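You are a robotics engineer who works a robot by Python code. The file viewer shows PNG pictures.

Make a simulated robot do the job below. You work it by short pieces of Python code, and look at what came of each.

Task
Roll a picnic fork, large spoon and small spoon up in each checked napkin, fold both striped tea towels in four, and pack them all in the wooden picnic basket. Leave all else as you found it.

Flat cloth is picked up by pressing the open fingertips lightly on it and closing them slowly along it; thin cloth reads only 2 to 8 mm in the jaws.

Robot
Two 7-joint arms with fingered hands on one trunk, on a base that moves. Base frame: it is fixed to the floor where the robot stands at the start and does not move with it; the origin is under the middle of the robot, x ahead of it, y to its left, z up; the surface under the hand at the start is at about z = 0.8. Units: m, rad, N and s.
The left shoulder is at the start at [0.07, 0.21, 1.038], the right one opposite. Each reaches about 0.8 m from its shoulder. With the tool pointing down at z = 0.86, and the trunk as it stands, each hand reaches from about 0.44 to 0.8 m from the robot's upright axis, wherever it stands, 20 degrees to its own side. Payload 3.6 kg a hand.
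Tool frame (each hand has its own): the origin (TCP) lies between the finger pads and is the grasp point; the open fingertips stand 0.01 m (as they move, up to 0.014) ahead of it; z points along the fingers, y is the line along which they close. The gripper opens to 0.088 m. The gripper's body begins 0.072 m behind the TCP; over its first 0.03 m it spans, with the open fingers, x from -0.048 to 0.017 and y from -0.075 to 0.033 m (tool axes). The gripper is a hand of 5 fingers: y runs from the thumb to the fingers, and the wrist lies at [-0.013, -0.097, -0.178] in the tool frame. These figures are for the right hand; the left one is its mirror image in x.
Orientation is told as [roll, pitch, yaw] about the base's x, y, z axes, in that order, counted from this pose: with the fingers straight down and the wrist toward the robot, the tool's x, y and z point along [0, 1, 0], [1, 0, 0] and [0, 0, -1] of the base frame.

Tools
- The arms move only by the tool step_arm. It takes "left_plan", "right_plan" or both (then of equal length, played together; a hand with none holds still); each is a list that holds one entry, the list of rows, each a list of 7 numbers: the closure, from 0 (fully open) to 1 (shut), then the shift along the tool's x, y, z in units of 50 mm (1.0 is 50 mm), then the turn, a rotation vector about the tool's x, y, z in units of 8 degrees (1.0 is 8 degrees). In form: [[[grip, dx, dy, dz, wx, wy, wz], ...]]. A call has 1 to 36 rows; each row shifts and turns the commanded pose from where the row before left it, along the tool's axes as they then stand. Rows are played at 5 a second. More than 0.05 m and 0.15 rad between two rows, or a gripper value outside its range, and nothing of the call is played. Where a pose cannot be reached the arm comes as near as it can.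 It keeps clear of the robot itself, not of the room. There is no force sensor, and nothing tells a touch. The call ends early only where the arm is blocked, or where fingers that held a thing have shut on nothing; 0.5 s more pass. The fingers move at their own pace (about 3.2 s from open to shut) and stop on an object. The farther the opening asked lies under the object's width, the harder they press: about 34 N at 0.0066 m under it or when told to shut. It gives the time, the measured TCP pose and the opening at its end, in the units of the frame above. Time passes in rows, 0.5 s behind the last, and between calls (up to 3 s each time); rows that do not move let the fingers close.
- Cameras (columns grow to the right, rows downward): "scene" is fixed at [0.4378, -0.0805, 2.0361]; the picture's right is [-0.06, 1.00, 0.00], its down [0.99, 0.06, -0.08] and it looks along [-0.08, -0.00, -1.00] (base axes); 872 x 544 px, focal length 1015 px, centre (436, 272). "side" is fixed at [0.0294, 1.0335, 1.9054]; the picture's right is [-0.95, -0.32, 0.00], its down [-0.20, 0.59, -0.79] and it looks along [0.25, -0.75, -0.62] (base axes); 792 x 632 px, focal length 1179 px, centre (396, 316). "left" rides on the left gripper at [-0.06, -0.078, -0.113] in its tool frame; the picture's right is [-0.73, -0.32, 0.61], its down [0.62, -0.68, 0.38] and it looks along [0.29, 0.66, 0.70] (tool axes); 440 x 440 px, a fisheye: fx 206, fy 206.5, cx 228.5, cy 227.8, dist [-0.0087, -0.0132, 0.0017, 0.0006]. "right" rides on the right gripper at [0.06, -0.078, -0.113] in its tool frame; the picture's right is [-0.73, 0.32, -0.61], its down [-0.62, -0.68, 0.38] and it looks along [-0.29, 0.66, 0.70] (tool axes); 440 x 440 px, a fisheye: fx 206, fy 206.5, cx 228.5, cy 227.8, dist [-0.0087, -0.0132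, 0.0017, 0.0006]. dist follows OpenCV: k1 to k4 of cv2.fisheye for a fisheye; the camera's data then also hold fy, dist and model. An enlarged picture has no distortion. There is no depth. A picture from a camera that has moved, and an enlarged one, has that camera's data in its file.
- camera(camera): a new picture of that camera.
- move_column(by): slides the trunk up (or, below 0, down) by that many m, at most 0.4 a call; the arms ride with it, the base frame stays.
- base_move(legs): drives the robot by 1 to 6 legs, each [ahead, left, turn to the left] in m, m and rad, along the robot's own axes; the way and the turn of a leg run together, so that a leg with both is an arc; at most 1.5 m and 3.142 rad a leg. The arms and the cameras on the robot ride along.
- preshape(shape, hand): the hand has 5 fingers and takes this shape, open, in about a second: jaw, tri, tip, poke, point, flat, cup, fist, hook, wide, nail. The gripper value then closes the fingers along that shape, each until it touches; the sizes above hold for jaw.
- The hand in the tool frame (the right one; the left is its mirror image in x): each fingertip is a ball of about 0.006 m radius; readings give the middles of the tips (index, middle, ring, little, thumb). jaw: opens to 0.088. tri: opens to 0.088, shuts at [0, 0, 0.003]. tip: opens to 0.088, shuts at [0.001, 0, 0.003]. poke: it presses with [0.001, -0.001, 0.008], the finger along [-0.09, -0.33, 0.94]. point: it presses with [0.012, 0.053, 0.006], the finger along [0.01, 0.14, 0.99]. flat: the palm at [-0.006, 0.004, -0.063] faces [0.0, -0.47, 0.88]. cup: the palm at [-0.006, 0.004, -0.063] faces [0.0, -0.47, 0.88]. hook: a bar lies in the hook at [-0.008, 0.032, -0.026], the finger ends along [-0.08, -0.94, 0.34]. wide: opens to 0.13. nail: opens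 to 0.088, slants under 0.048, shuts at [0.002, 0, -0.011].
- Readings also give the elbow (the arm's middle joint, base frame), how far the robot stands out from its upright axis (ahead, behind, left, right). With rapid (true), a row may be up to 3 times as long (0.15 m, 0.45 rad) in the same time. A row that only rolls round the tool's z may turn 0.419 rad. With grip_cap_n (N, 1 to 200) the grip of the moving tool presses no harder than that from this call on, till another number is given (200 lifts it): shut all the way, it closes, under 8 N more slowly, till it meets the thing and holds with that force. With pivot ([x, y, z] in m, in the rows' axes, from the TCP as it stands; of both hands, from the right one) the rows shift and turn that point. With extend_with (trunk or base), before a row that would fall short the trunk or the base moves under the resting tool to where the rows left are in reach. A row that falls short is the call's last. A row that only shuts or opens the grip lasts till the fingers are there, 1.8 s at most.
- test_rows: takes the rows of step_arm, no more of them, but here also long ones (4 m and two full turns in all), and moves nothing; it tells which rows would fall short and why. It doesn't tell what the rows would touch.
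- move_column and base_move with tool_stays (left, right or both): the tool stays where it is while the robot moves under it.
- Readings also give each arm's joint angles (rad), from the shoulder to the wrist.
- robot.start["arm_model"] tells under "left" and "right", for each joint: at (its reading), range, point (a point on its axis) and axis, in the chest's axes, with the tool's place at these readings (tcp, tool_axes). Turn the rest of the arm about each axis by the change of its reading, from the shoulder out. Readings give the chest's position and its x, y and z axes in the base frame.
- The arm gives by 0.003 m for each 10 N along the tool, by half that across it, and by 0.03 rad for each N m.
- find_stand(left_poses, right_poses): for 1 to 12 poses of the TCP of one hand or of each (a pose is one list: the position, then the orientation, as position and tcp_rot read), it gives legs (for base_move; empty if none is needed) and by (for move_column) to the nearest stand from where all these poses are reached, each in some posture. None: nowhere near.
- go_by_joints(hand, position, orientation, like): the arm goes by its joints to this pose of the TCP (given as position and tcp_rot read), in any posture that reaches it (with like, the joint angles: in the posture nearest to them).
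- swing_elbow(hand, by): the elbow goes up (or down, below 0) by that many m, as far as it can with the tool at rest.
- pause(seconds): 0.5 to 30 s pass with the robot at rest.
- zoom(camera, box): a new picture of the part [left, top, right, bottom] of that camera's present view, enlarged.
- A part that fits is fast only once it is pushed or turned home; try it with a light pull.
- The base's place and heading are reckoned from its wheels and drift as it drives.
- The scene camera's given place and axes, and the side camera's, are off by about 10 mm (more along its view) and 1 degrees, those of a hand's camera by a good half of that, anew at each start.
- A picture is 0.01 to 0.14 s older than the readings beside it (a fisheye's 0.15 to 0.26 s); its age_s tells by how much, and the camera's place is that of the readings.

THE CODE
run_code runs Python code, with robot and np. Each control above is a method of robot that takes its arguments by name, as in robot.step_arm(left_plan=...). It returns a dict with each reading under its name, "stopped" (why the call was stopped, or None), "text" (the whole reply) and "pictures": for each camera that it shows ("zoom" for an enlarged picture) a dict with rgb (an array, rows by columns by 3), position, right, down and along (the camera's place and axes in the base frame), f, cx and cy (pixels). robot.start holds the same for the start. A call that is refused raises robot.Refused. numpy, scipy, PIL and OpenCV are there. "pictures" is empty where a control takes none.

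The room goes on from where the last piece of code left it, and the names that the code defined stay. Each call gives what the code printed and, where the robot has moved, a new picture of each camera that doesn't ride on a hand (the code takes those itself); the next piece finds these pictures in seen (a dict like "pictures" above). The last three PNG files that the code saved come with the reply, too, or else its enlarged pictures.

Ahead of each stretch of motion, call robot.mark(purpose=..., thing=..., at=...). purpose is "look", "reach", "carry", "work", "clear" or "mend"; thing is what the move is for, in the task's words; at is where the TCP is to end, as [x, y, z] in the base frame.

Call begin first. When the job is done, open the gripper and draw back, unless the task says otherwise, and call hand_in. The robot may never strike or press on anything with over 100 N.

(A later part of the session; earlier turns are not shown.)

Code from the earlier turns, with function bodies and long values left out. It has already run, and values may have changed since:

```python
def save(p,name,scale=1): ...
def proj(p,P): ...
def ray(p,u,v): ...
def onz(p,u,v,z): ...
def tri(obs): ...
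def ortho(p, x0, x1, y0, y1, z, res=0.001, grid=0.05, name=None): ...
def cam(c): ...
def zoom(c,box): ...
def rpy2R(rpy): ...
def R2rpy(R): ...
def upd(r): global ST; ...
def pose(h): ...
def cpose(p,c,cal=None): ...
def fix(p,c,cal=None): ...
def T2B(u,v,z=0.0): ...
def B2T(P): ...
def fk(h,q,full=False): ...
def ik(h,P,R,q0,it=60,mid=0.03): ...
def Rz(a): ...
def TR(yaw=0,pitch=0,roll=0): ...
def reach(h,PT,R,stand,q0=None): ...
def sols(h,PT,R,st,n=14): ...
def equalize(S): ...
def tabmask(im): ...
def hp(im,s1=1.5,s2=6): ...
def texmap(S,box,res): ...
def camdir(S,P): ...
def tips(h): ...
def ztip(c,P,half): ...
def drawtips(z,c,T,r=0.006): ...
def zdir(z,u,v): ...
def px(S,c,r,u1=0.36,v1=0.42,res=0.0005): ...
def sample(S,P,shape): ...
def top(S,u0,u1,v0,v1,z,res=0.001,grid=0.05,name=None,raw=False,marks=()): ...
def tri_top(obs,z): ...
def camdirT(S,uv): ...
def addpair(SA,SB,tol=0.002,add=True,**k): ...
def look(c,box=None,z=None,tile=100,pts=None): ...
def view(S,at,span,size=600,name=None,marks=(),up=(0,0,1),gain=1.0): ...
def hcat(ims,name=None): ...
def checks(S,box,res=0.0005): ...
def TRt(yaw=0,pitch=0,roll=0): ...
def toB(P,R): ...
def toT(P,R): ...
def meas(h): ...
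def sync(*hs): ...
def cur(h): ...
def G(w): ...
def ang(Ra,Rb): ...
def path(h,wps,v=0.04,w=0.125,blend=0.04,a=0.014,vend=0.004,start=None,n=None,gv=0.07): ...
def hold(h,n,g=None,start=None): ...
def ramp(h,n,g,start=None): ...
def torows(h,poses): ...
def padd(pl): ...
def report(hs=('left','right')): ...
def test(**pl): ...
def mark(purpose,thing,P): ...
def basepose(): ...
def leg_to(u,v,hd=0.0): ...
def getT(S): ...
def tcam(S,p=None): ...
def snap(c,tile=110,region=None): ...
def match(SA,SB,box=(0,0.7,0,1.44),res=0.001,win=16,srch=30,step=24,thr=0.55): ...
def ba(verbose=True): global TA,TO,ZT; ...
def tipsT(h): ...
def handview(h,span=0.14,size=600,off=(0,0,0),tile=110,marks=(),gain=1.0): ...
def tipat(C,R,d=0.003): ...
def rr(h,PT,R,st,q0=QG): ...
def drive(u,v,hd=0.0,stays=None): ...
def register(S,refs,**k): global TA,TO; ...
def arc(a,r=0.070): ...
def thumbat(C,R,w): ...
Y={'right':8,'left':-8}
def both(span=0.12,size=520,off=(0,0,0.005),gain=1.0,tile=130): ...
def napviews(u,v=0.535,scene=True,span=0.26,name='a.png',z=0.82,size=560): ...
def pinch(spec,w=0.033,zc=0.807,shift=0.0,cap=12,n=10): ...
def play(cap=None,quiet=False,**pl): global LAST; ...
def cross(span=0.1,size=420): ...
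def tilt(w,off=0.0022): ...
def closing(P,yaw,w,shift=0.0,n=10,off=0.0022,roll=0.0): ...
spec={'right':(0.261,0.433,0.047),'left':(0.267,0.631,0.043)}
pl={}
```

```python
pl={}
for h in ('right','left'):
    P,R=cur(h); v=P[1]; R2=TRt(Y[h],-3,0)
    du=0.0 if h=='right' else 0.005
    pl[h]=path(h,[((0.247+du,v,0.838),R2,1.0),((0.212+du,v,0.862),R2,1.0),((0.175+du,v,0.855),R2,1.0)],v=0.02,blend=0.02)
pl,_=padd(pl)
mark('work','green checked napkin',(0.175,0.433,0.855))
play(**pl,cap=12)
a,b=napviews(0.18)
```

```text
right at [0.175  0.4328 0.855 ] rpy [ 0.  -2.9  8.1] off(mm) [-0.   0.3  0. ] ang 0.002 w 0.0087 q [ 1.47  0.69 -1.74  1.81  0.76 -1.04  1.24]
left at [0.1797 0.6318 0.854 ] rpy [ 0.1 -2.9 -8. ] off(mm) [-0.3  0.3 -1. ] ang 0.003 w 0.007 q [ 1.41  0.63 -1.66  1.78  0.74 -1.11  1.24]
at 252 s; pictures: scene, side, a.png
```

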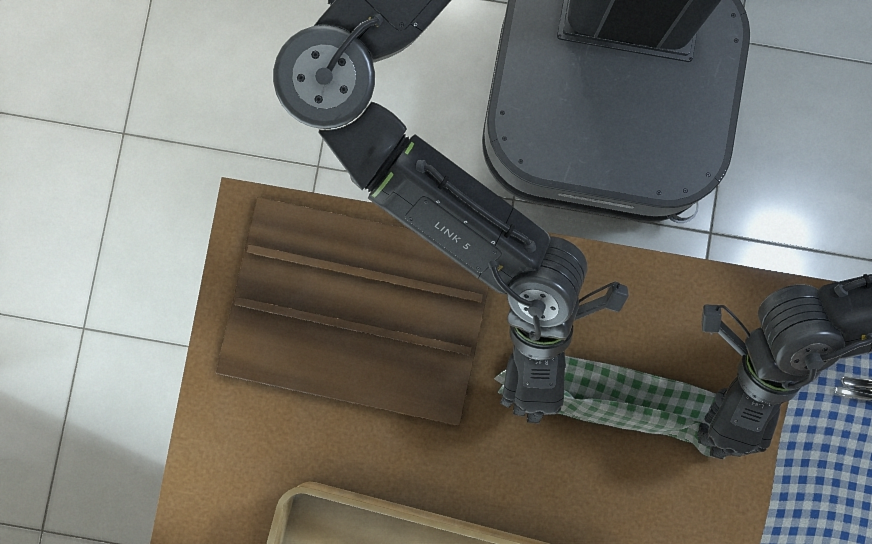

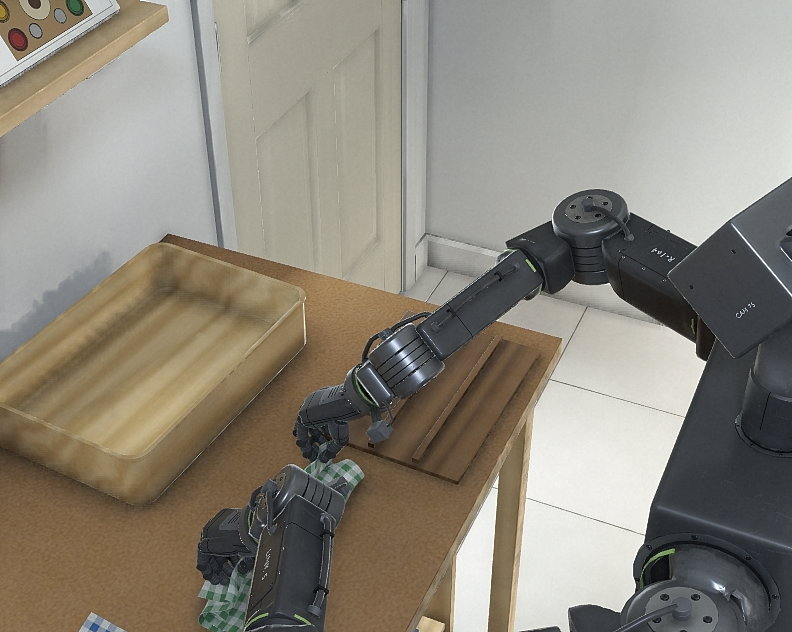

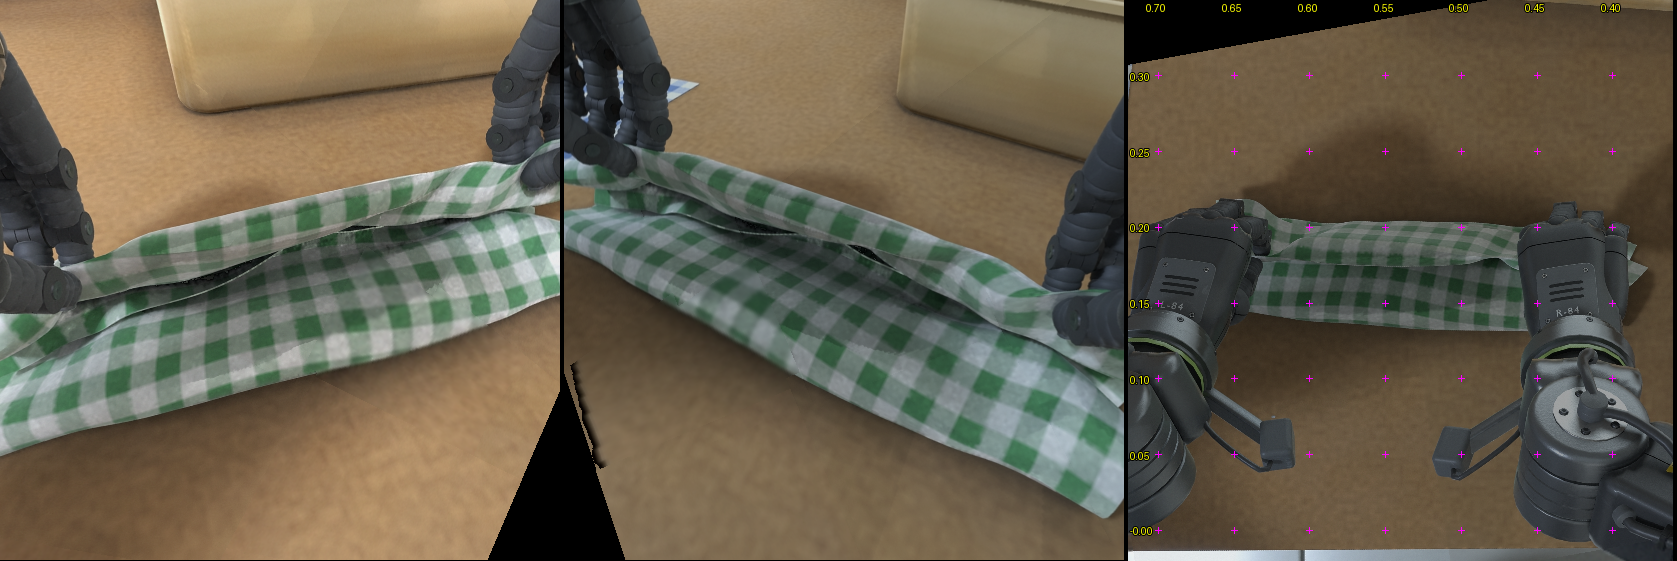

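```python
pl={}
for h in ('right','left'):
    P,R=cur(h); v=P[1]; R2=TRt(Y[h],0,0)
    du=0.0 if h=='right' else 0.006
    pl[h]=path(h,[((0.155+du,v,0.848),R2,1.0),((0.135+du,v,0.838),R2,1.0)],v=0.012,blend=0.02)
pl,_=padd(pl)
test(**pl)
mark('work','green checked napkin',(0.135,0.433,0.838))
play(**pl,cap=12)
a,b=napviews(0.15)
```

```text
test n=4: every row is in reach
left fingertips at the last pose, as now bent (base frame): [[0.447, 0.246, 0.834], [0.449, 0.26, 0.834], [0.449, 0.275, 0.836], [0.454, 0.287, 0.847], [0.436, 0.253, 0.837]]
right fingertips at the last pose, as now bent (base frame): [[0.422, 0.061, 0.835], [0.423, 0.046, 0.836], [0.419, 0.033, 0.838], [0.421, 0.02, 0.848], [0.41, 0.058, 0.838]]
right at [0.1349 0.433  0.8378] rpy [-0.   0.1  8.1] off(mm) [-0.1  0.6 -0.2] ang 0.003 w 0.0087 q [ 1.43  0.73 -1.75  1.92  0.74 -1.1   1.3 ]
left at [0.1407 0.6319 0.8371] rpy [ 0.  0. -8.] off(mm) [-0.3  0.3 -0.9] ang 0.001 w 0.007 q [ 1.37  0.67 -1.68  1.89  0.72 -1.17  1.3 ]
at 253 s; pictures: scene, side, a.png
```

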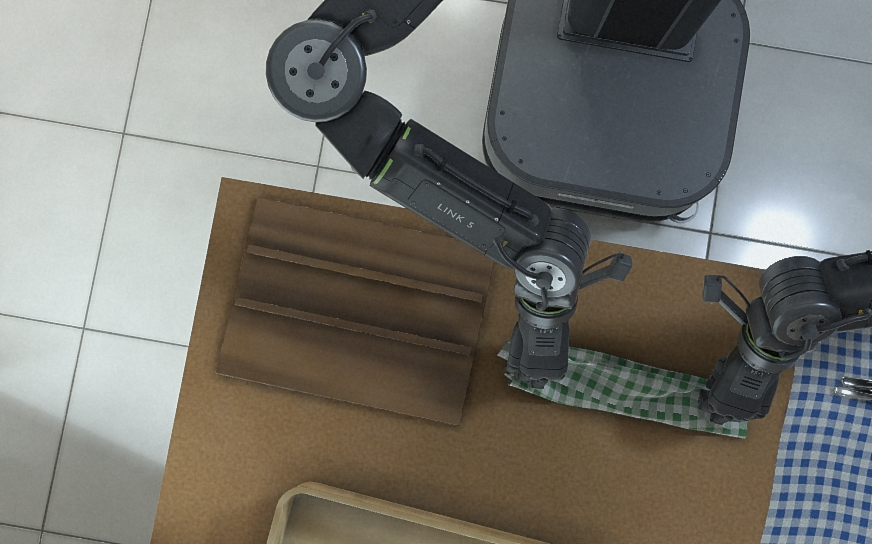

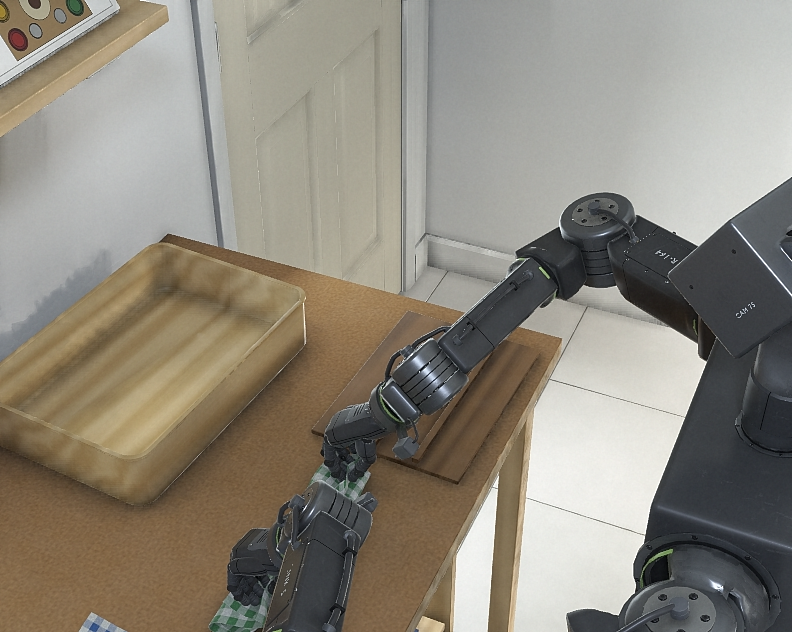

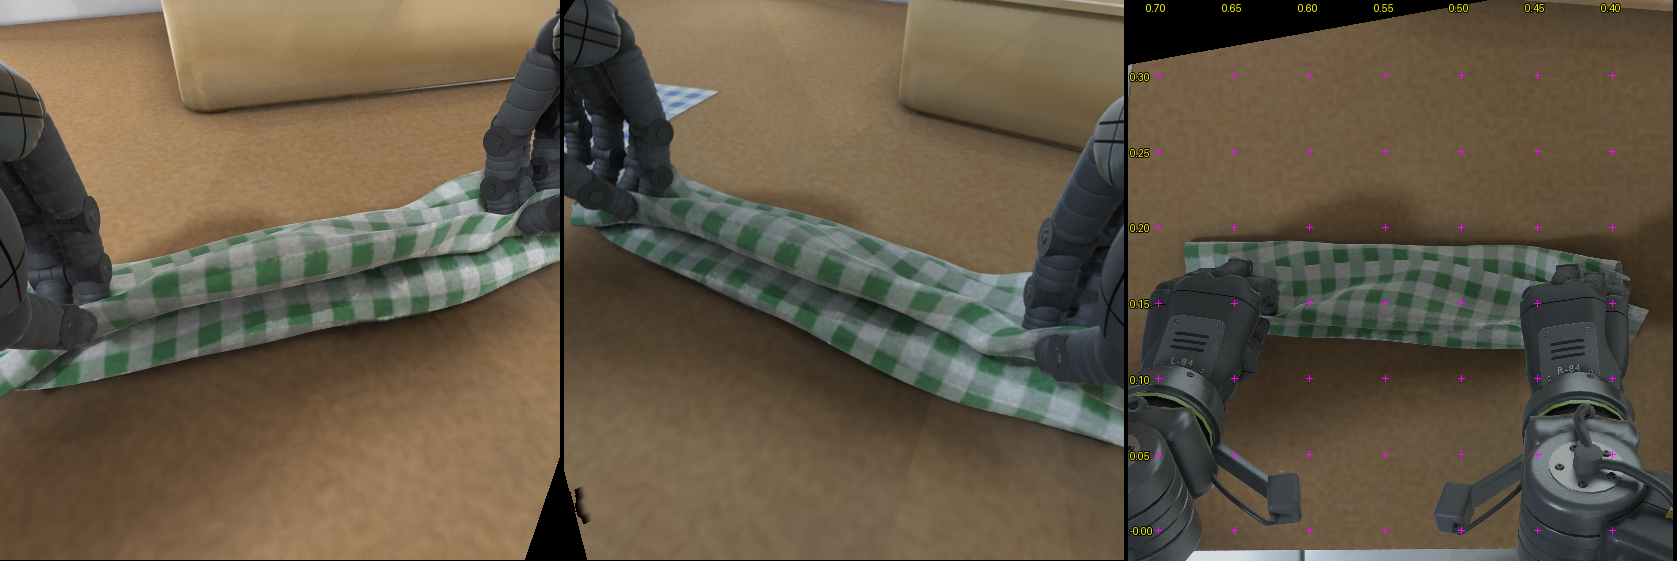

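```python
pl={}
for h in ('right','left'):
    P,R=cur(h); v=P[1]; R2=TRt(Y[h],2,0)
    du=0.0 if h=='right' else 0.004
    pl[h]=path(h,[((0.105+du,v,0.856),R2,1.0)],v=0.008,blend=0.02)
pl,_=padd(pl)
r=test(**pl)
mark('work','green checked napkin',(0.105,0.433,0.856))
play(**pl,cap=12)
a,b=napviews(0.13)
```

```text
test n=5: every row is in reach
left fingertips at the last pose, as now bent (base frame): [[0.415, 0.25, 0.851], [0.418, 0.263, 0.851], [0.417, 0.278, 0.854], [0.423, 0.29, 0.865], [0.405, 0.256, 0.855]]
right fingertips at the last pose, as now bent (base frame): [[0.392, 0.064, 0.853], [0.393, 0.049, 0.854], [0.39, 0.036, 0.856], [0.391, 0.023, 0.866], [0.381, 0.061, 0.856]]
right at [0.105  0.4328 0.8556] rpy [0.  2.2 8.1] off(mm) [ 0.   0.4 -0.4] ang 0.004 w 0.0087 q [ 1.46  0.77 -1.73  2.04  0.79 -1.19  1.31]
left at [0.1091 0.6314 0.855 ] rpy [ 0.  2. -8.] off(mm) [ 0.1 -0.2 -1. ] ang 0.000 w 0.007 q [ 1.4   0.7  -1.65  2.01  0.77 -1.26  1.33]
at 254 s; pictures: scene, side, a.png
```

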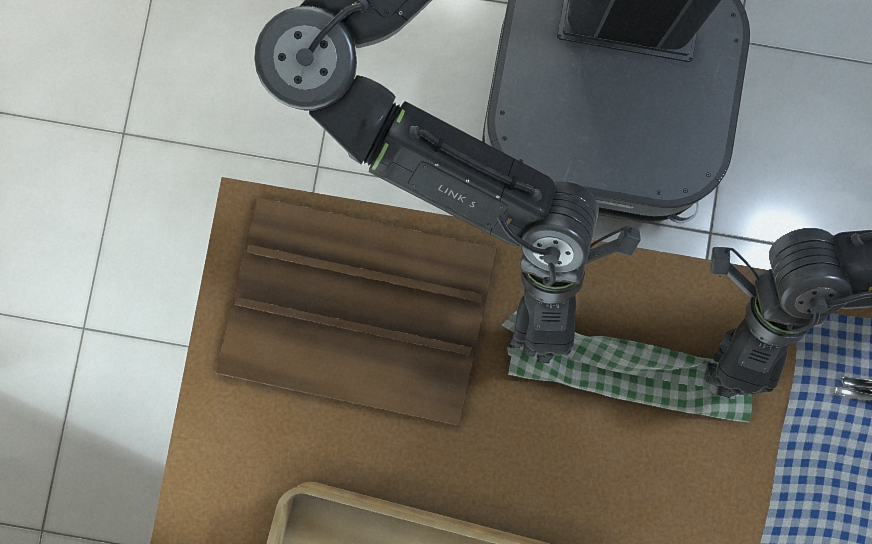

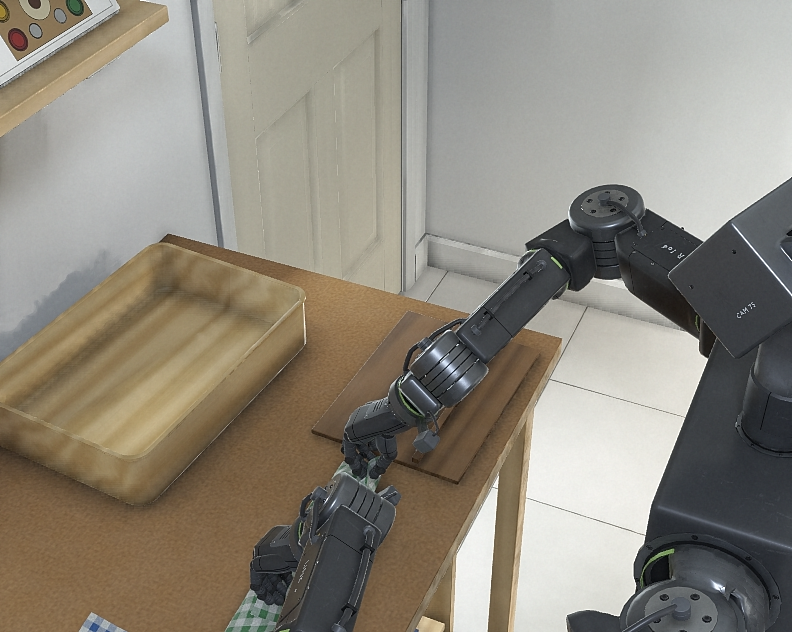

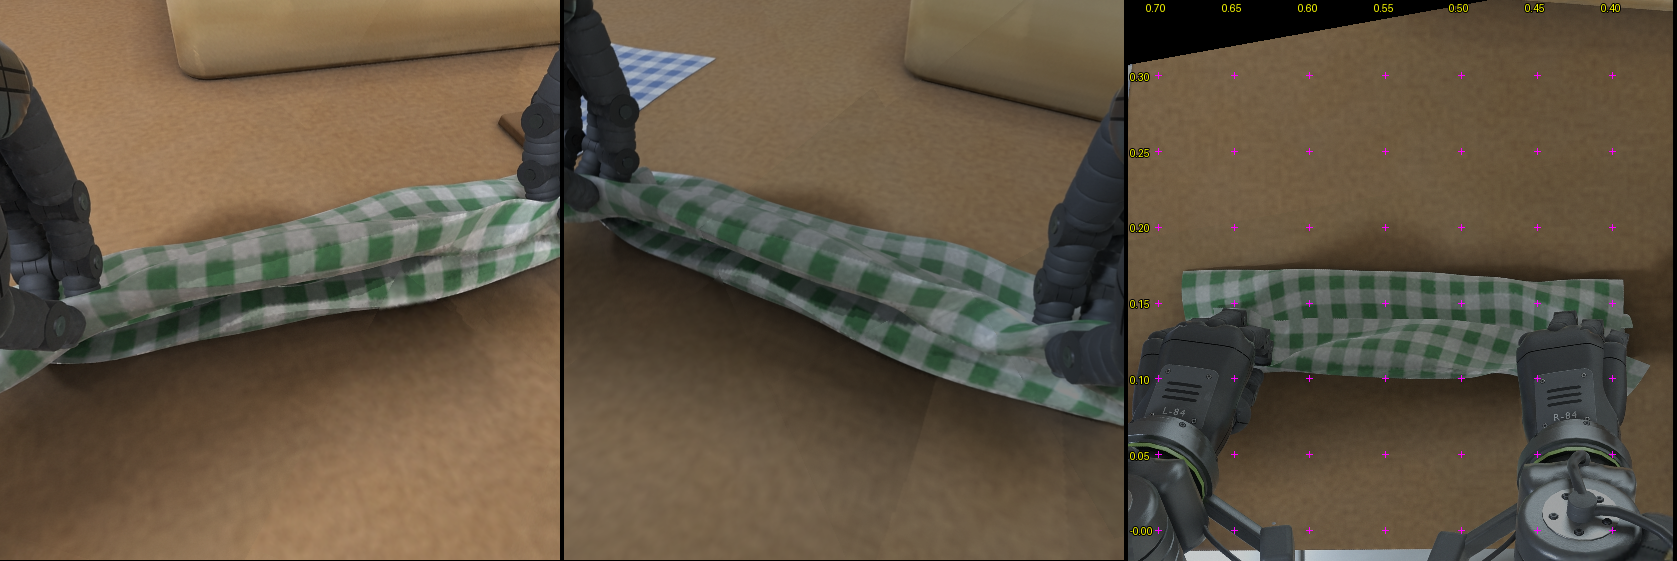

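```python
ia=top(a,0.04,0.2,0.38,0.70,0.808,res=0.0004,grid=0.02)
ib=top(b,0.04,0.2,0.38,0.70,0.808,res=0.0004,grid=0.02)
from PIL import Image
def vcat(ims,name):
    A=[np.array(i['rgb'] if isinstance(i,dict) else i) for i in ims]
    W=max(x.shape[1] for x in A)
    Image.fromarray(np.vstack([np.pad(x,((0,4),(0,W-x.shape[1]),(0,0))) for x in A]).astype(np.uint8)).save(name)
vcat([ia,ib],'a.png')
```

```text
at 254 s; pictures: a.png
```

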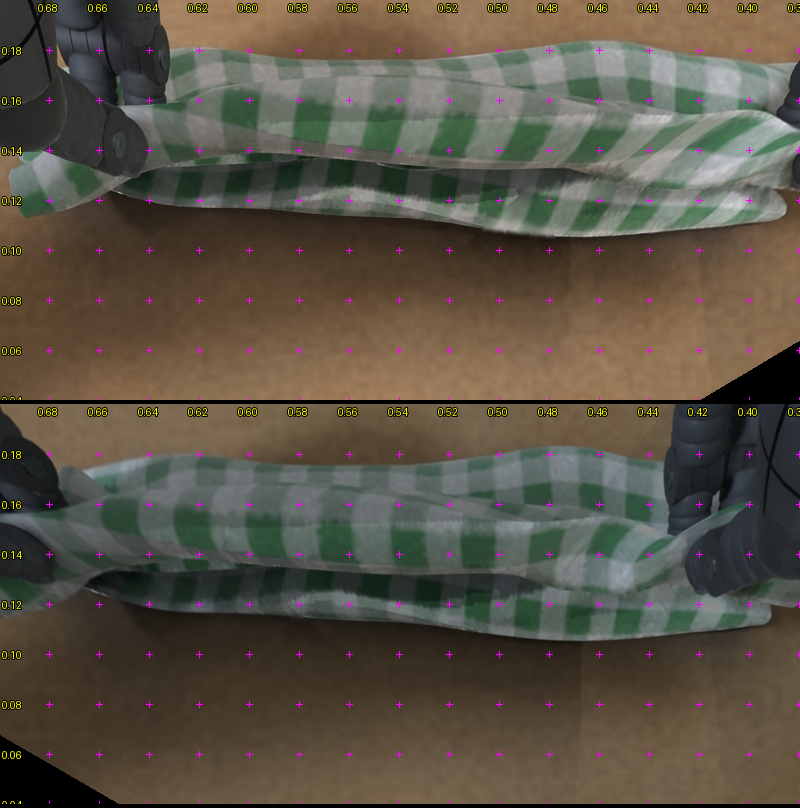

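```python
pl={}
for h in ('right','left'):
    P,R=cur(h); v=P[1]; R2=TRt(Y[h],3,0)
    du=0.0 if h=='right' else 0.008
    pl[h]=path(h,[((0.085+du,v,0.845),R2,1.0),((0.083+du,v,0.814),R2,1.0)],v=0.008,blend=0.012)
pl,_=padd(pl)
r=test(**pl)
mark('work','green checked napkin',(0.083,0.433,0.814))
play(**pl,cap=12)
a,b=napviews(0.11)
```

```text
test n=7: every row is in reach
left fingertips at the last pose, as now bent (base frame): [[0.397, 0.251, 0.809], [0.4, 0.265, 0.809], [0.399, 0.28, 0.812], [0.405, 0.292, 0.822], [0.387, 0.258, 0.813]]
right fingertips at the last pose, as now bent (base frame): [[0.37, 0.066, 0.811], [0.371, 0.051, 0.812], [0.367, 0.038, 0.814], [0.369, 0.025, 0.824], [0.359, 0.063, 0.814]]
right at [0.0823 0.4328 0.8146] rpy [-0.   3.1  8.1] off(mm) [-0.7  0.3  0.6] ang 0.003 w 0.0084 q [ 1.38  0.78 -1.76  2.08  0.7  -1.19  1.38]
left at [0.0903 0.6316 0.8136] rpy [ 0.2  3.  -8. ] off(mm) [-0.7  0.  -0.4] ang 0.003 w 0.0048 q [ 1.38  0.7  -1.75  2.03  0.7  -1.22  1.41]
at 257 s; pictures: scene, side, a.png
```

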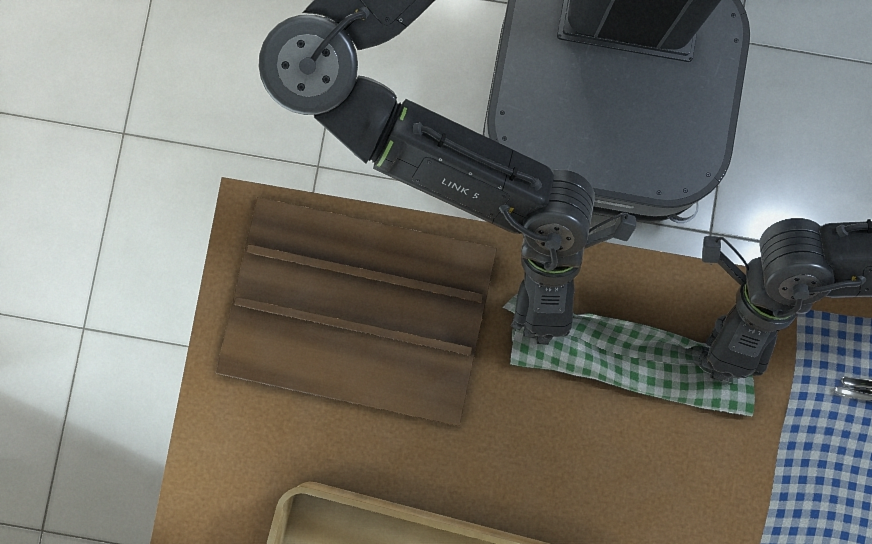

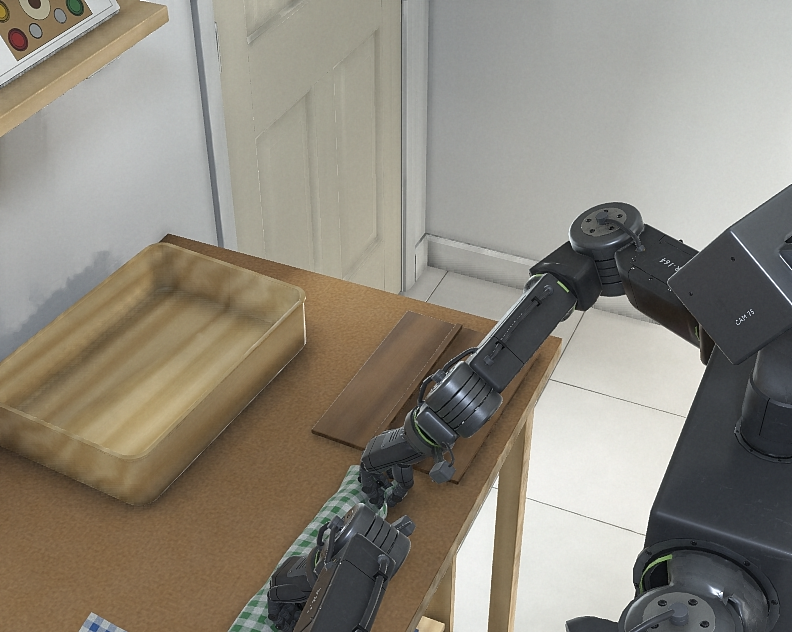

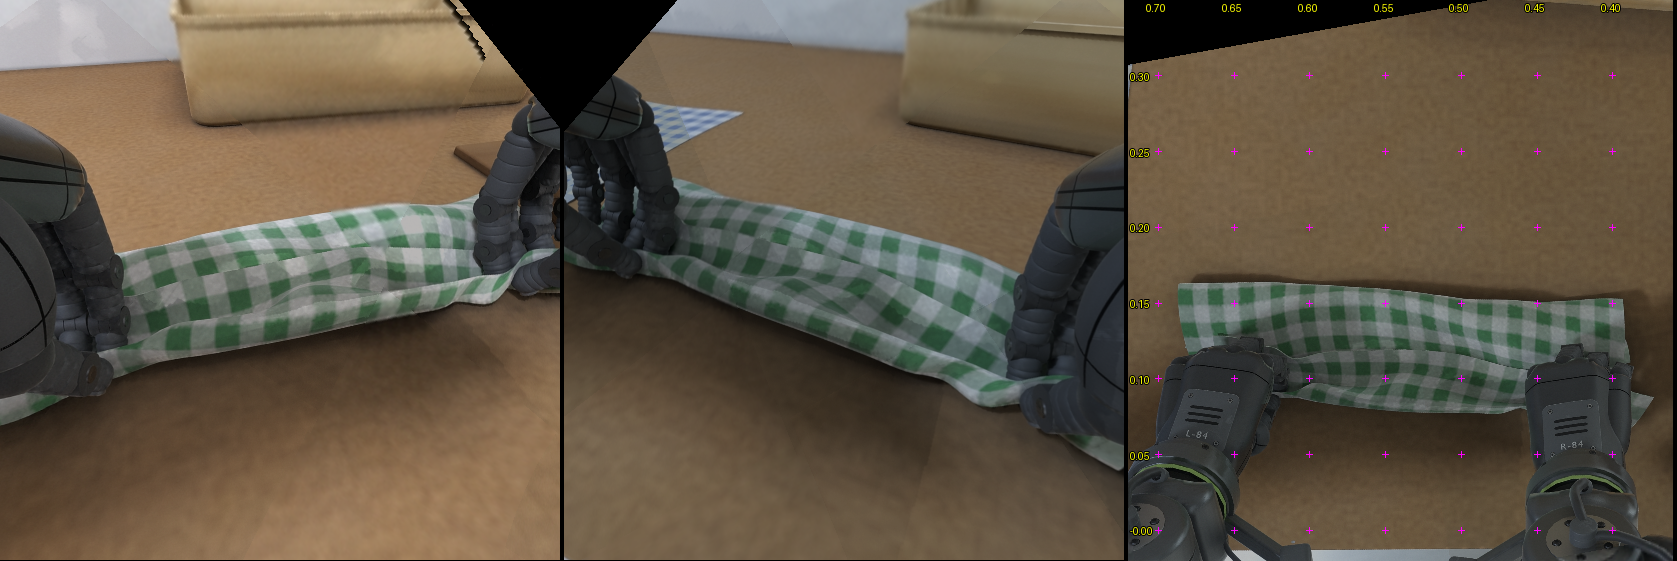

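```python
print([ (j['range']) for j in robot.start['arm_model']['left']['joints']] if 'joints' in robot.start['arm_model']['left'] else robot.start['arm_model']['left'])
def stroke(h,pitch,wopen,drag,zc,yaw=None):
    P,R=cur(h); yaw=Y[h] if yaw is None else yaw
    w0=meas(h)[2] if len(meas(h))>2 else 0.006
    R2=TRt(yaw,pitch,0); d=R2[:,1]*[1,1,0]; d/=np.linalg.norm(d)
    P1=P-d*(wopen-0.006)/2; P1[2]=zc
    P2=P1+[-drag,0,0]
    p=[(np.array([P[0],P[1],zc]),R,G(0.004))]
    p+=path(h,[(P1,R2,G(wopen),0.004),(P2,R2,G(wopen),0.008),(P2+[0,0,0.03],R2,G(wopen),0.012)],start=(p[0][0],R,G(0.004)),blend=0.006)
    return p
for pitch in (6,10,14):
    pl={h:stroke(h,pitch,0.022,0.045,0.813) for h in ('left','right')}
    pl,_=padd(pl); r=test(**pl)
Image.fromarray(np.zeros((8,8,3),np.uint8)).save('a.png')
```

```text
{'at': [2.14955, 0.79447, -1.93295, 1.90695, 1.38003, -1.20218, 1.15698], 'range': [[-1.15192, 2.96706], [-0.40143, 2.56563], [-2.56563, 2.56563], [0.03491, 2.51327], [-2.86234, 2.86234], [-1.41372, 1.41372], [-3.00197, 3.00197]], 'point': [[0.0677, 0.1428, 0.0002], [0.0677, 0.2107, 0.0002], [0.1216, 0.2764, 0.0356], [0.2692, 0.4106, 0.1201], [0.3407, 0.3444, 0.1257], [0.4431, 0.1753, 0.1138], [0.4763, 0.1753, 0.07]], 'axis': [[0.0, -1.0, 0.0004], [-0.5488, 0.0004, 0.8359], [-0.5857, -0.7137, -0.3842], [0.302, 0.2478, -0.9205], [-0.517, 0.8539, 0.0602], [-0.7292, -0.4024, -0.5535], [-0.6045, -0.0002, 0.7966]], 'slides': [False, False, False, False, False, False, False], 'tcp': [0.5406, 0.1627, -0.0637], 'tool_axes': [[-0.0004, 1.0, 0.0], [1.0, 0.0004, 0.0033], [0.0033, 0.0, -1.0]]}
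test n=14: every row is in reach
left fingertips at the last pose, as now bent (base frame): [[0.344, 0.258, 0.837], [0.346, 0.272, 0.838], [0.346, 0.286, 0.841], [0.351, 0.298, 0.851], [0.334, 0.264, 0.842]]
right fingertips at the last pose, as now bent (base frame): [[0.318, 0.071, 0.839], [0.318, 0.056, 0.84], [0.315, 0.043, 0.843], [0.317, 0.03, 0.853], [0.306, 0.067, 0.844]]
test n=20: every row is in reach
left fingertips at the last pose, as now bent (base frame): [[0.343, 0.258, 0.836], [0.345, 0.272, 0.838], [0.345, 0.286, 0.84], [0.351, 0.298, 0.851], [0.334, 0.265, 0.842]]
right fingertips at the last pose, as now bent (base frame): [[0.317, 0.071, 0.839], [0.317, 0.056, 0.84], [0.314, 0.043, 0.842], [0.318, 0.03, 0.852], [0.306, 0.066, 0.844]]
test n=25: every row is in reach
left fingertips at the last pose, as now bent (base frame): [[0.343, 0.258, 0.836], [0.345, 0.272, 0.837], [0.345, 0.286, 0.84], [0.352, 0.298, 0.85], [0.334, 0.264, 0.842]]
right fingertips at the last pose, as now bent (base frame): [[0.317, 0.071, 0.838], [0.318, 0.056, 0.839], [0.315, 0.043, 0.842], [0.319, 0.03, 0.851], [0.306, 0.066, 0.844]]
at 257 s; pictures: scene, side, a.png
```

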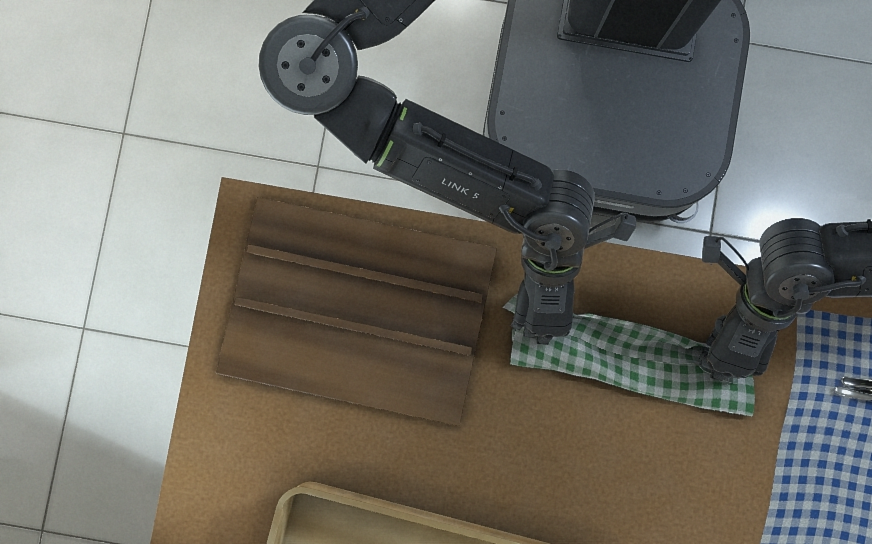

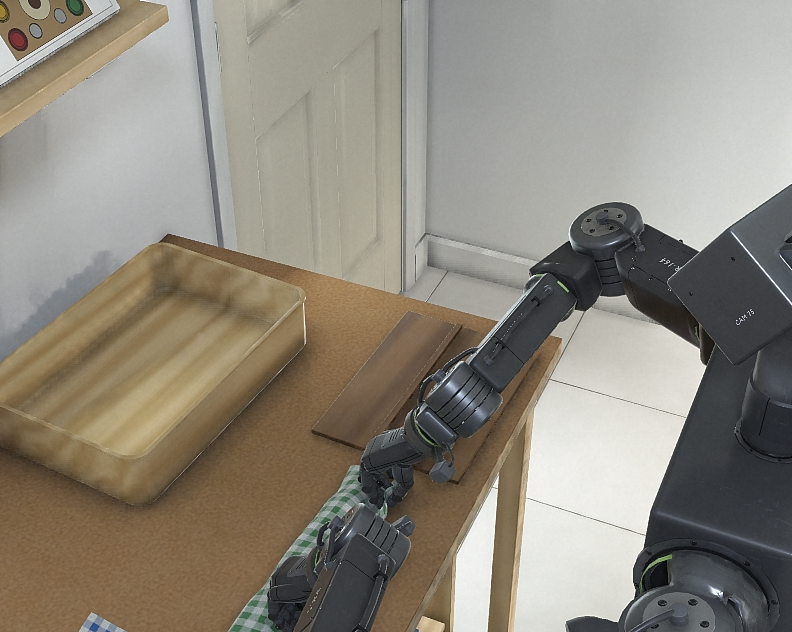

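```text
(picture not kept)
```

```python
pl={}
for h in ('left','right'):
    P,R=cur(h); R2=TRt(Y[h],6,0); wopen=0.032; zc=0.8135
    d=R2[:,1]*[1,1,0]; d/=np.linalg.norm(d)
    P1=P-d*(wopen-0.006)/2; P1[2]=zc
    p=[(np.array([P[0],P[1],0.813]),R,G(0.006))]
    p+=path(h,[(P1,R2,G(wopen),0.004),(P1+[-0.035,0,0],R2,G(wopen),0.008)],start=(p[0][0],R,G(0.006)),blend=0.004)
    pl[h]=p
pl,_=padd(pl); r=test(**pl)
mark('work','green checked napkin',pl['right'][-1][0])
play(**pl,cap=12)
a,b=napviews(0.09)
```

```text
test n=10: every row is in reach
left fingertips at the last pose, as now bent (base frame): [[0.349, 0.258, 0.807], [0.351, 0.272, 0.809], [0.351, 0.287, 0.811], [0.356, 0.299, 0.822], [0.339, 0.265, 0.813]]
right fingertips at the last pose, as now bent (base frame): [[0.322, 0.07, 0.81], [0.323, 0.055, 0.811], [0.32, 0.042, 0.813], [0.322, 0.029, 0.823], [0.311, 0.065, 0.814]]
left at [0.0432 0.6339 0.8132] rpy [ 0.   5.9 -8. ] off(mm) [ 0.1  0.5 -0.3] ang 0.002 w 0.0322 q [ 1.44  0.73 -1.84  2.18  0.72 -1.27  1.52]
right at [0.0349 0.4307 0.814 ] rpy [0.  6.1 8.1] off(mm) [-0.3  0.   0.5] ang 0.002 w 0.0316 q [ 1.38  0.82 -1.78  2.22  0.7  -1.27  1.44]
at 260 s; pictures: scene, side, a.png
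```

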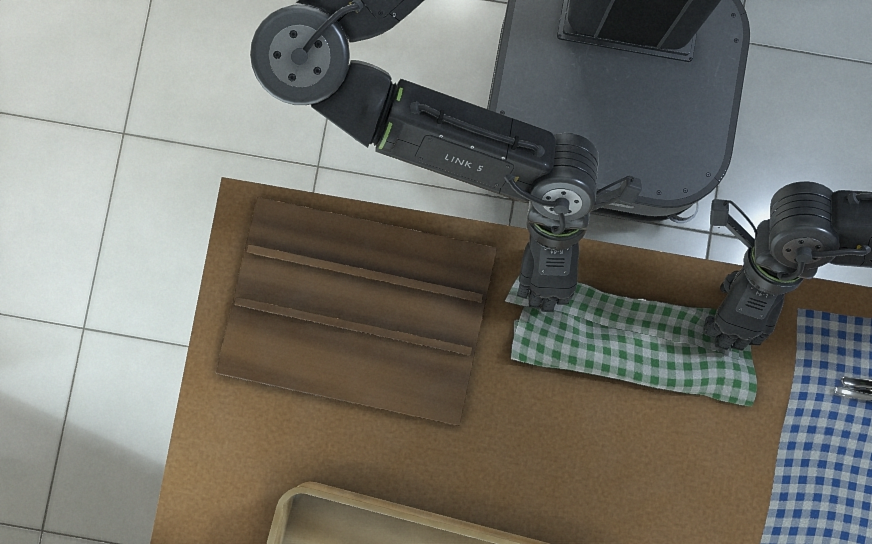

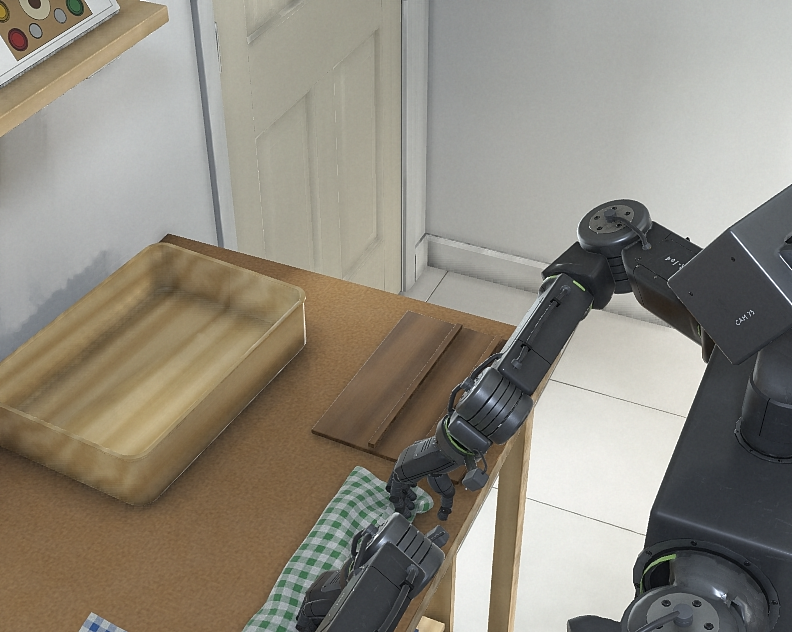

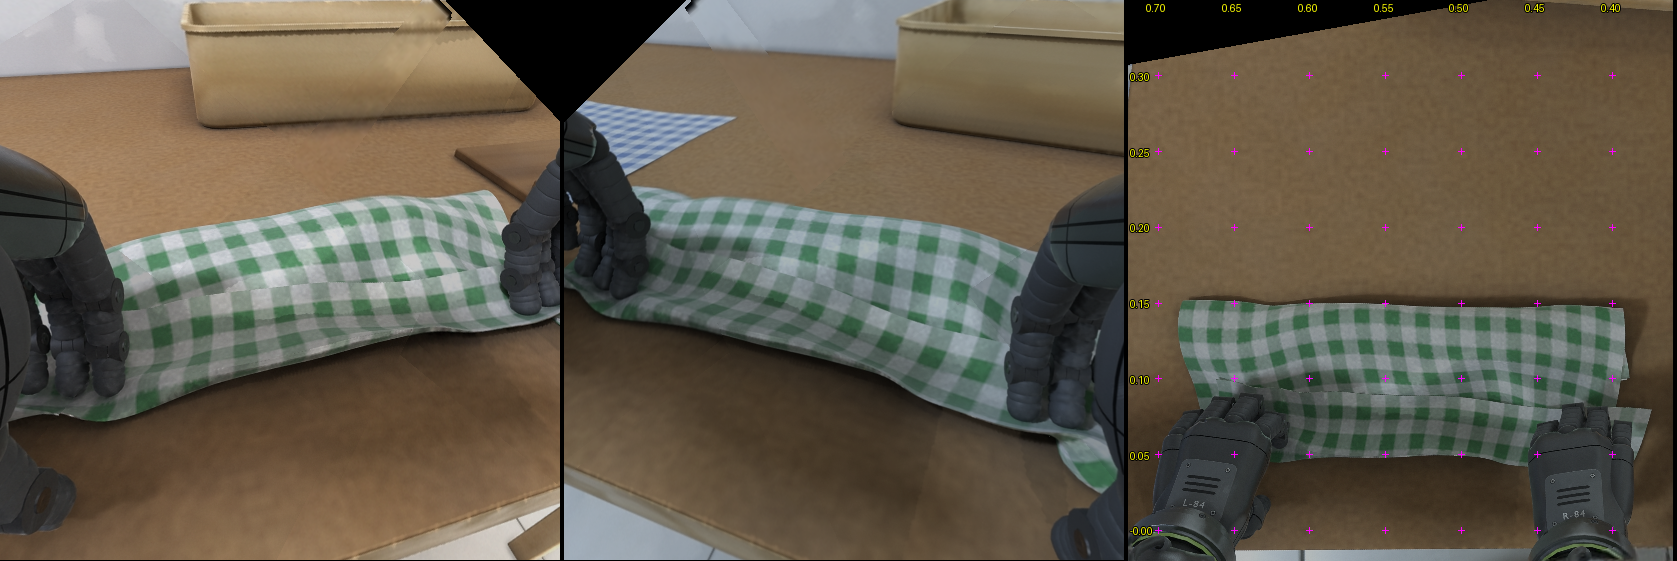

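```python
pl={}
for h in ('left','right'):
    P,R=cur(h); R2=TRt(Y[h],9,0)
    zc=0.8125 if h=='right' else 0.812
    pl[h]=path(h,[((P[0]-0.004,P[1],zc),R,G(0.030),0.006),((P[0]-0.028,P[1],zc),R2,G(0.024),0.008),((P[0]-0.030,P[1],zc+0.03),R2,G(0.03),0.012)],blend=0.004)
pl,_=padd(pl); r=test(**pl)
if 'every row' in r['text']:
    mark('work','green checked napkin',pl['right'][-1][0])
    play(**pl,cap=12)
a,b=napviews(0.08)
```

```text
test n=7: every row is in reach
left fingertips at the last pose, as now bent (base frame): [[0.33, 0.259, 0.835], [0.334, 0.272, 0.835], [0.339, 0.286, 0.836], [0.345, 0.297, 0.847], [0.289, 0.274, 0.843]]
right fingertips at the last pose, as now bent (base frame): [[0.304, 0.073, 0.836], [0.305, 0.058, 0.836], [0.307, 0.045, 0.839], [0.31, 0.032, 0.849], [0.26, 0.067, 0.845]]
left at [0.0122 0.6337 0.841 ] rpy [-0.1  9.1 -7.9] off(mm) [-0.9  0.3 -1. ] ang 0.004 w 0.0314 q [ 1.66  0.7  -2.    2.29  0.86 -1.24  1.64]
right at [0.0051 0.4309 0.8429] rpy [-0.   9.1  8.1] off(mm) [-0.1  0.2  0.4] ang 0.002 w 0.0288 q [ 1.62  0.8  -1.95  2.33  0.84 -1.25  1.55]
at 262 s; pictures: scene, side, a.png
```

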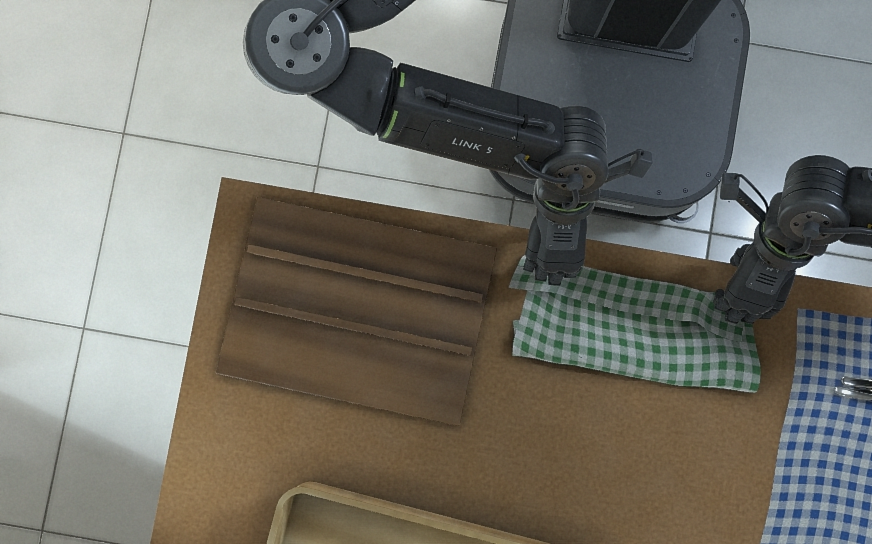

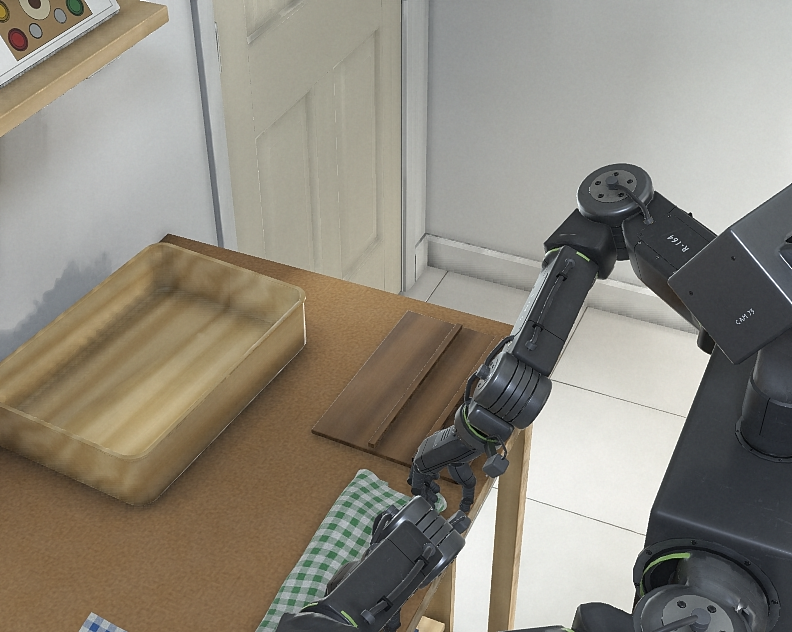

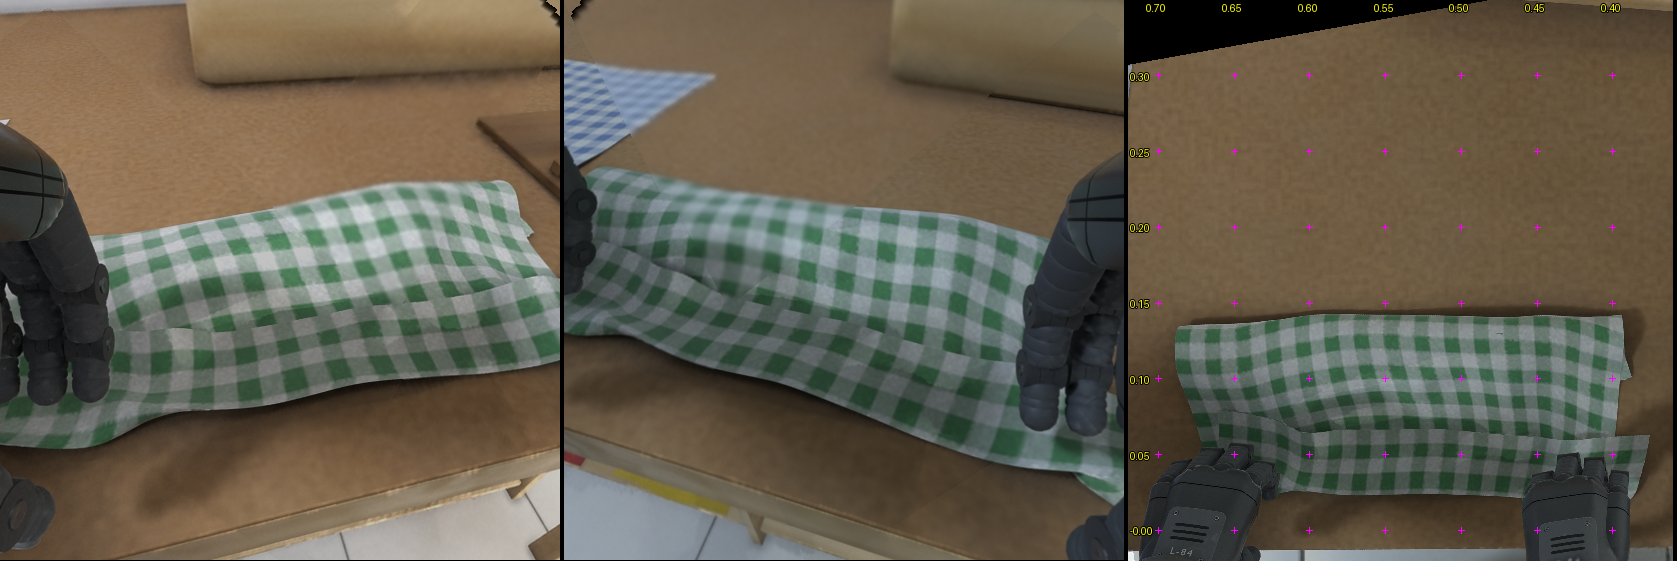

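```python
s=look('scene',(0.0,0.2,0.36,0.72),tile=60)
i1=top(s,0.0,0.17,0.36,0.72,0.815,res=0.0003,grid=0.02)
sd=look('side',(0.0,0.2,0.36,0.72),tile=80)
i2=view(sd,(0.09,0.54,0.81),0.3,600)
vcat([i1,i2],'a.png')
```

```text
at 262 s; pictures: a.png
```

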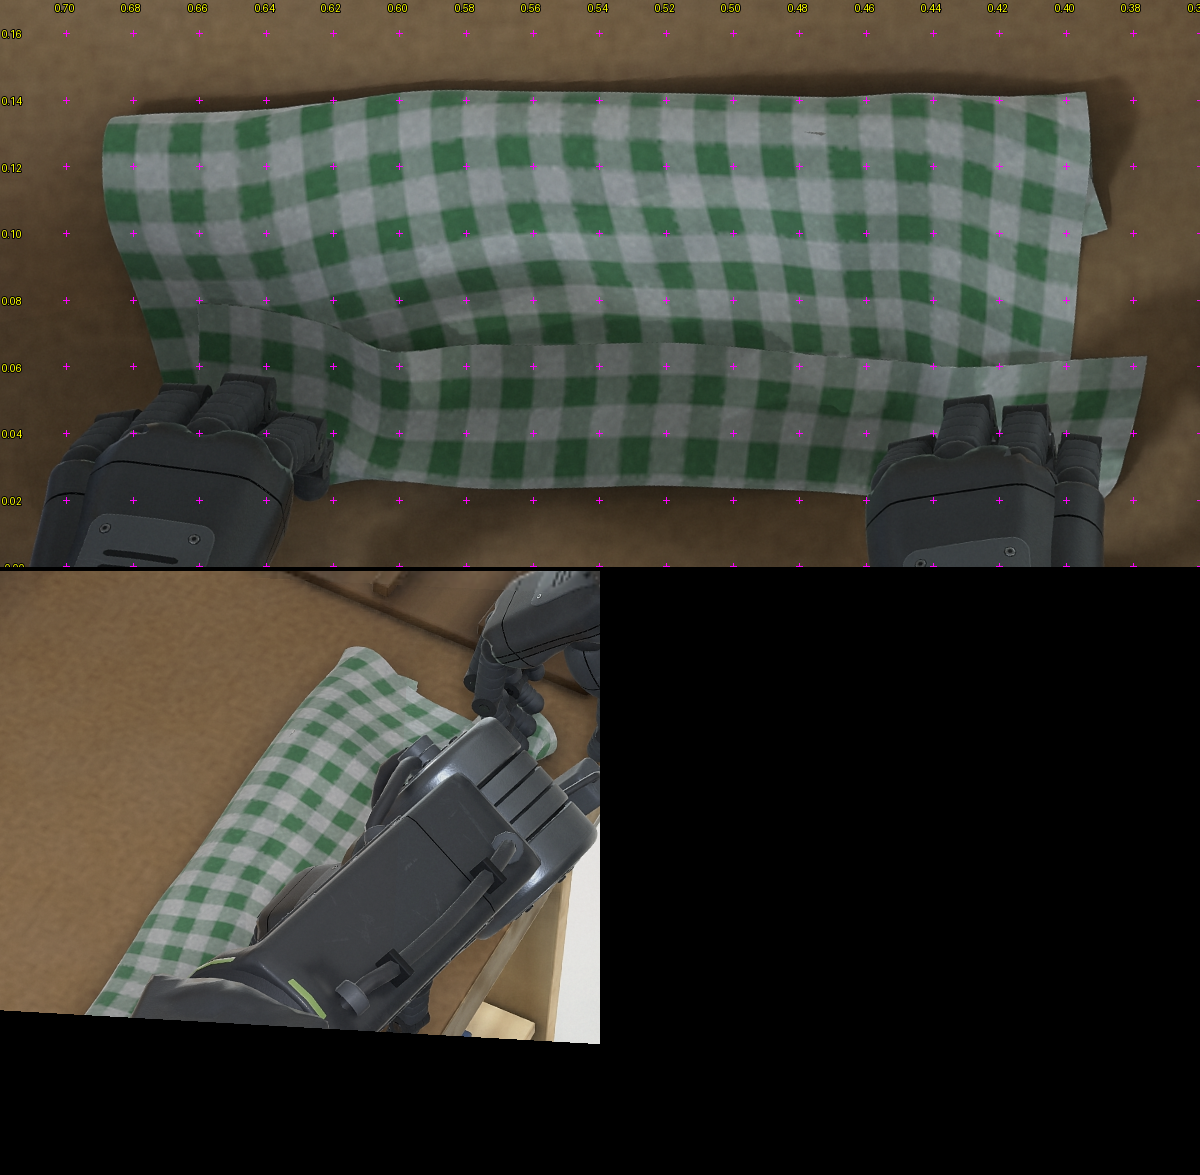

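```python
spec={'right':(0.120,0.423,0.054),'left':(0.118,0.652,0.050)}
pl={}
for h,(u,v,w) in spec.items():
    P=np.array([u,v,0.811]); R=TRt(Y[h],0,0); P0,R0=cur(h)
    pl[h]=path(h,[((0.05,(v+P0[1])/2,0.862),TRt(Y[h],4,0),G(w)),((u,v,0.858),R,G(w)),(P,R,G(w),0.01)],v=0.025,blend=0.02)
pl,_=padd(pl); r=test(**pl)
mark('reach','green checked napkin',(0.12,0.423,0.811))
play(**pl,cap=12)
hcat([handview('left',span=0.16,size=560)[0],handview('right',span=0.16,size=560)[0]],'a.png')
```

```text
test n=13: every row is in reach
left fingertips at the last pose, as now bent (base frame): [[0.437, 0.266, 0.807], [0.44, 0.28, 0.807], [0.444, 0.294, 0.809], [0.449, 0.306, 0.82], [0.396, 0.281, 0.808]]
right fingertips at the last pose, as now bent (base frame): [[0.418, 0.054, 0.808], [0.418, 0.04, 0.808], [0.419, 0.025, 0.811], [0.421, 0.013, 0.821], [0.376, 0.047, 0.808]]
right at [0.12   0.4233 0.8118] rpy [0.1 0.5 8.1] off(mm) [-0.   0.3  0.8] ang 0.009 w 0.054 q [ 1.54  0.73 -1.96  1.96  0.7  -1.01  1.44]
left at [0.1179 0.6528 0.8107] rpy [ 0.1  0.2 -8. ] off(mm) [-0.1  0.8 -0.3] ang 0.004 w 0.049 q [ 1.57  0.7  -2.    1.97  0.69 -1.03  1.52]
at 266 s; pictures: scene, side, a.png
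```

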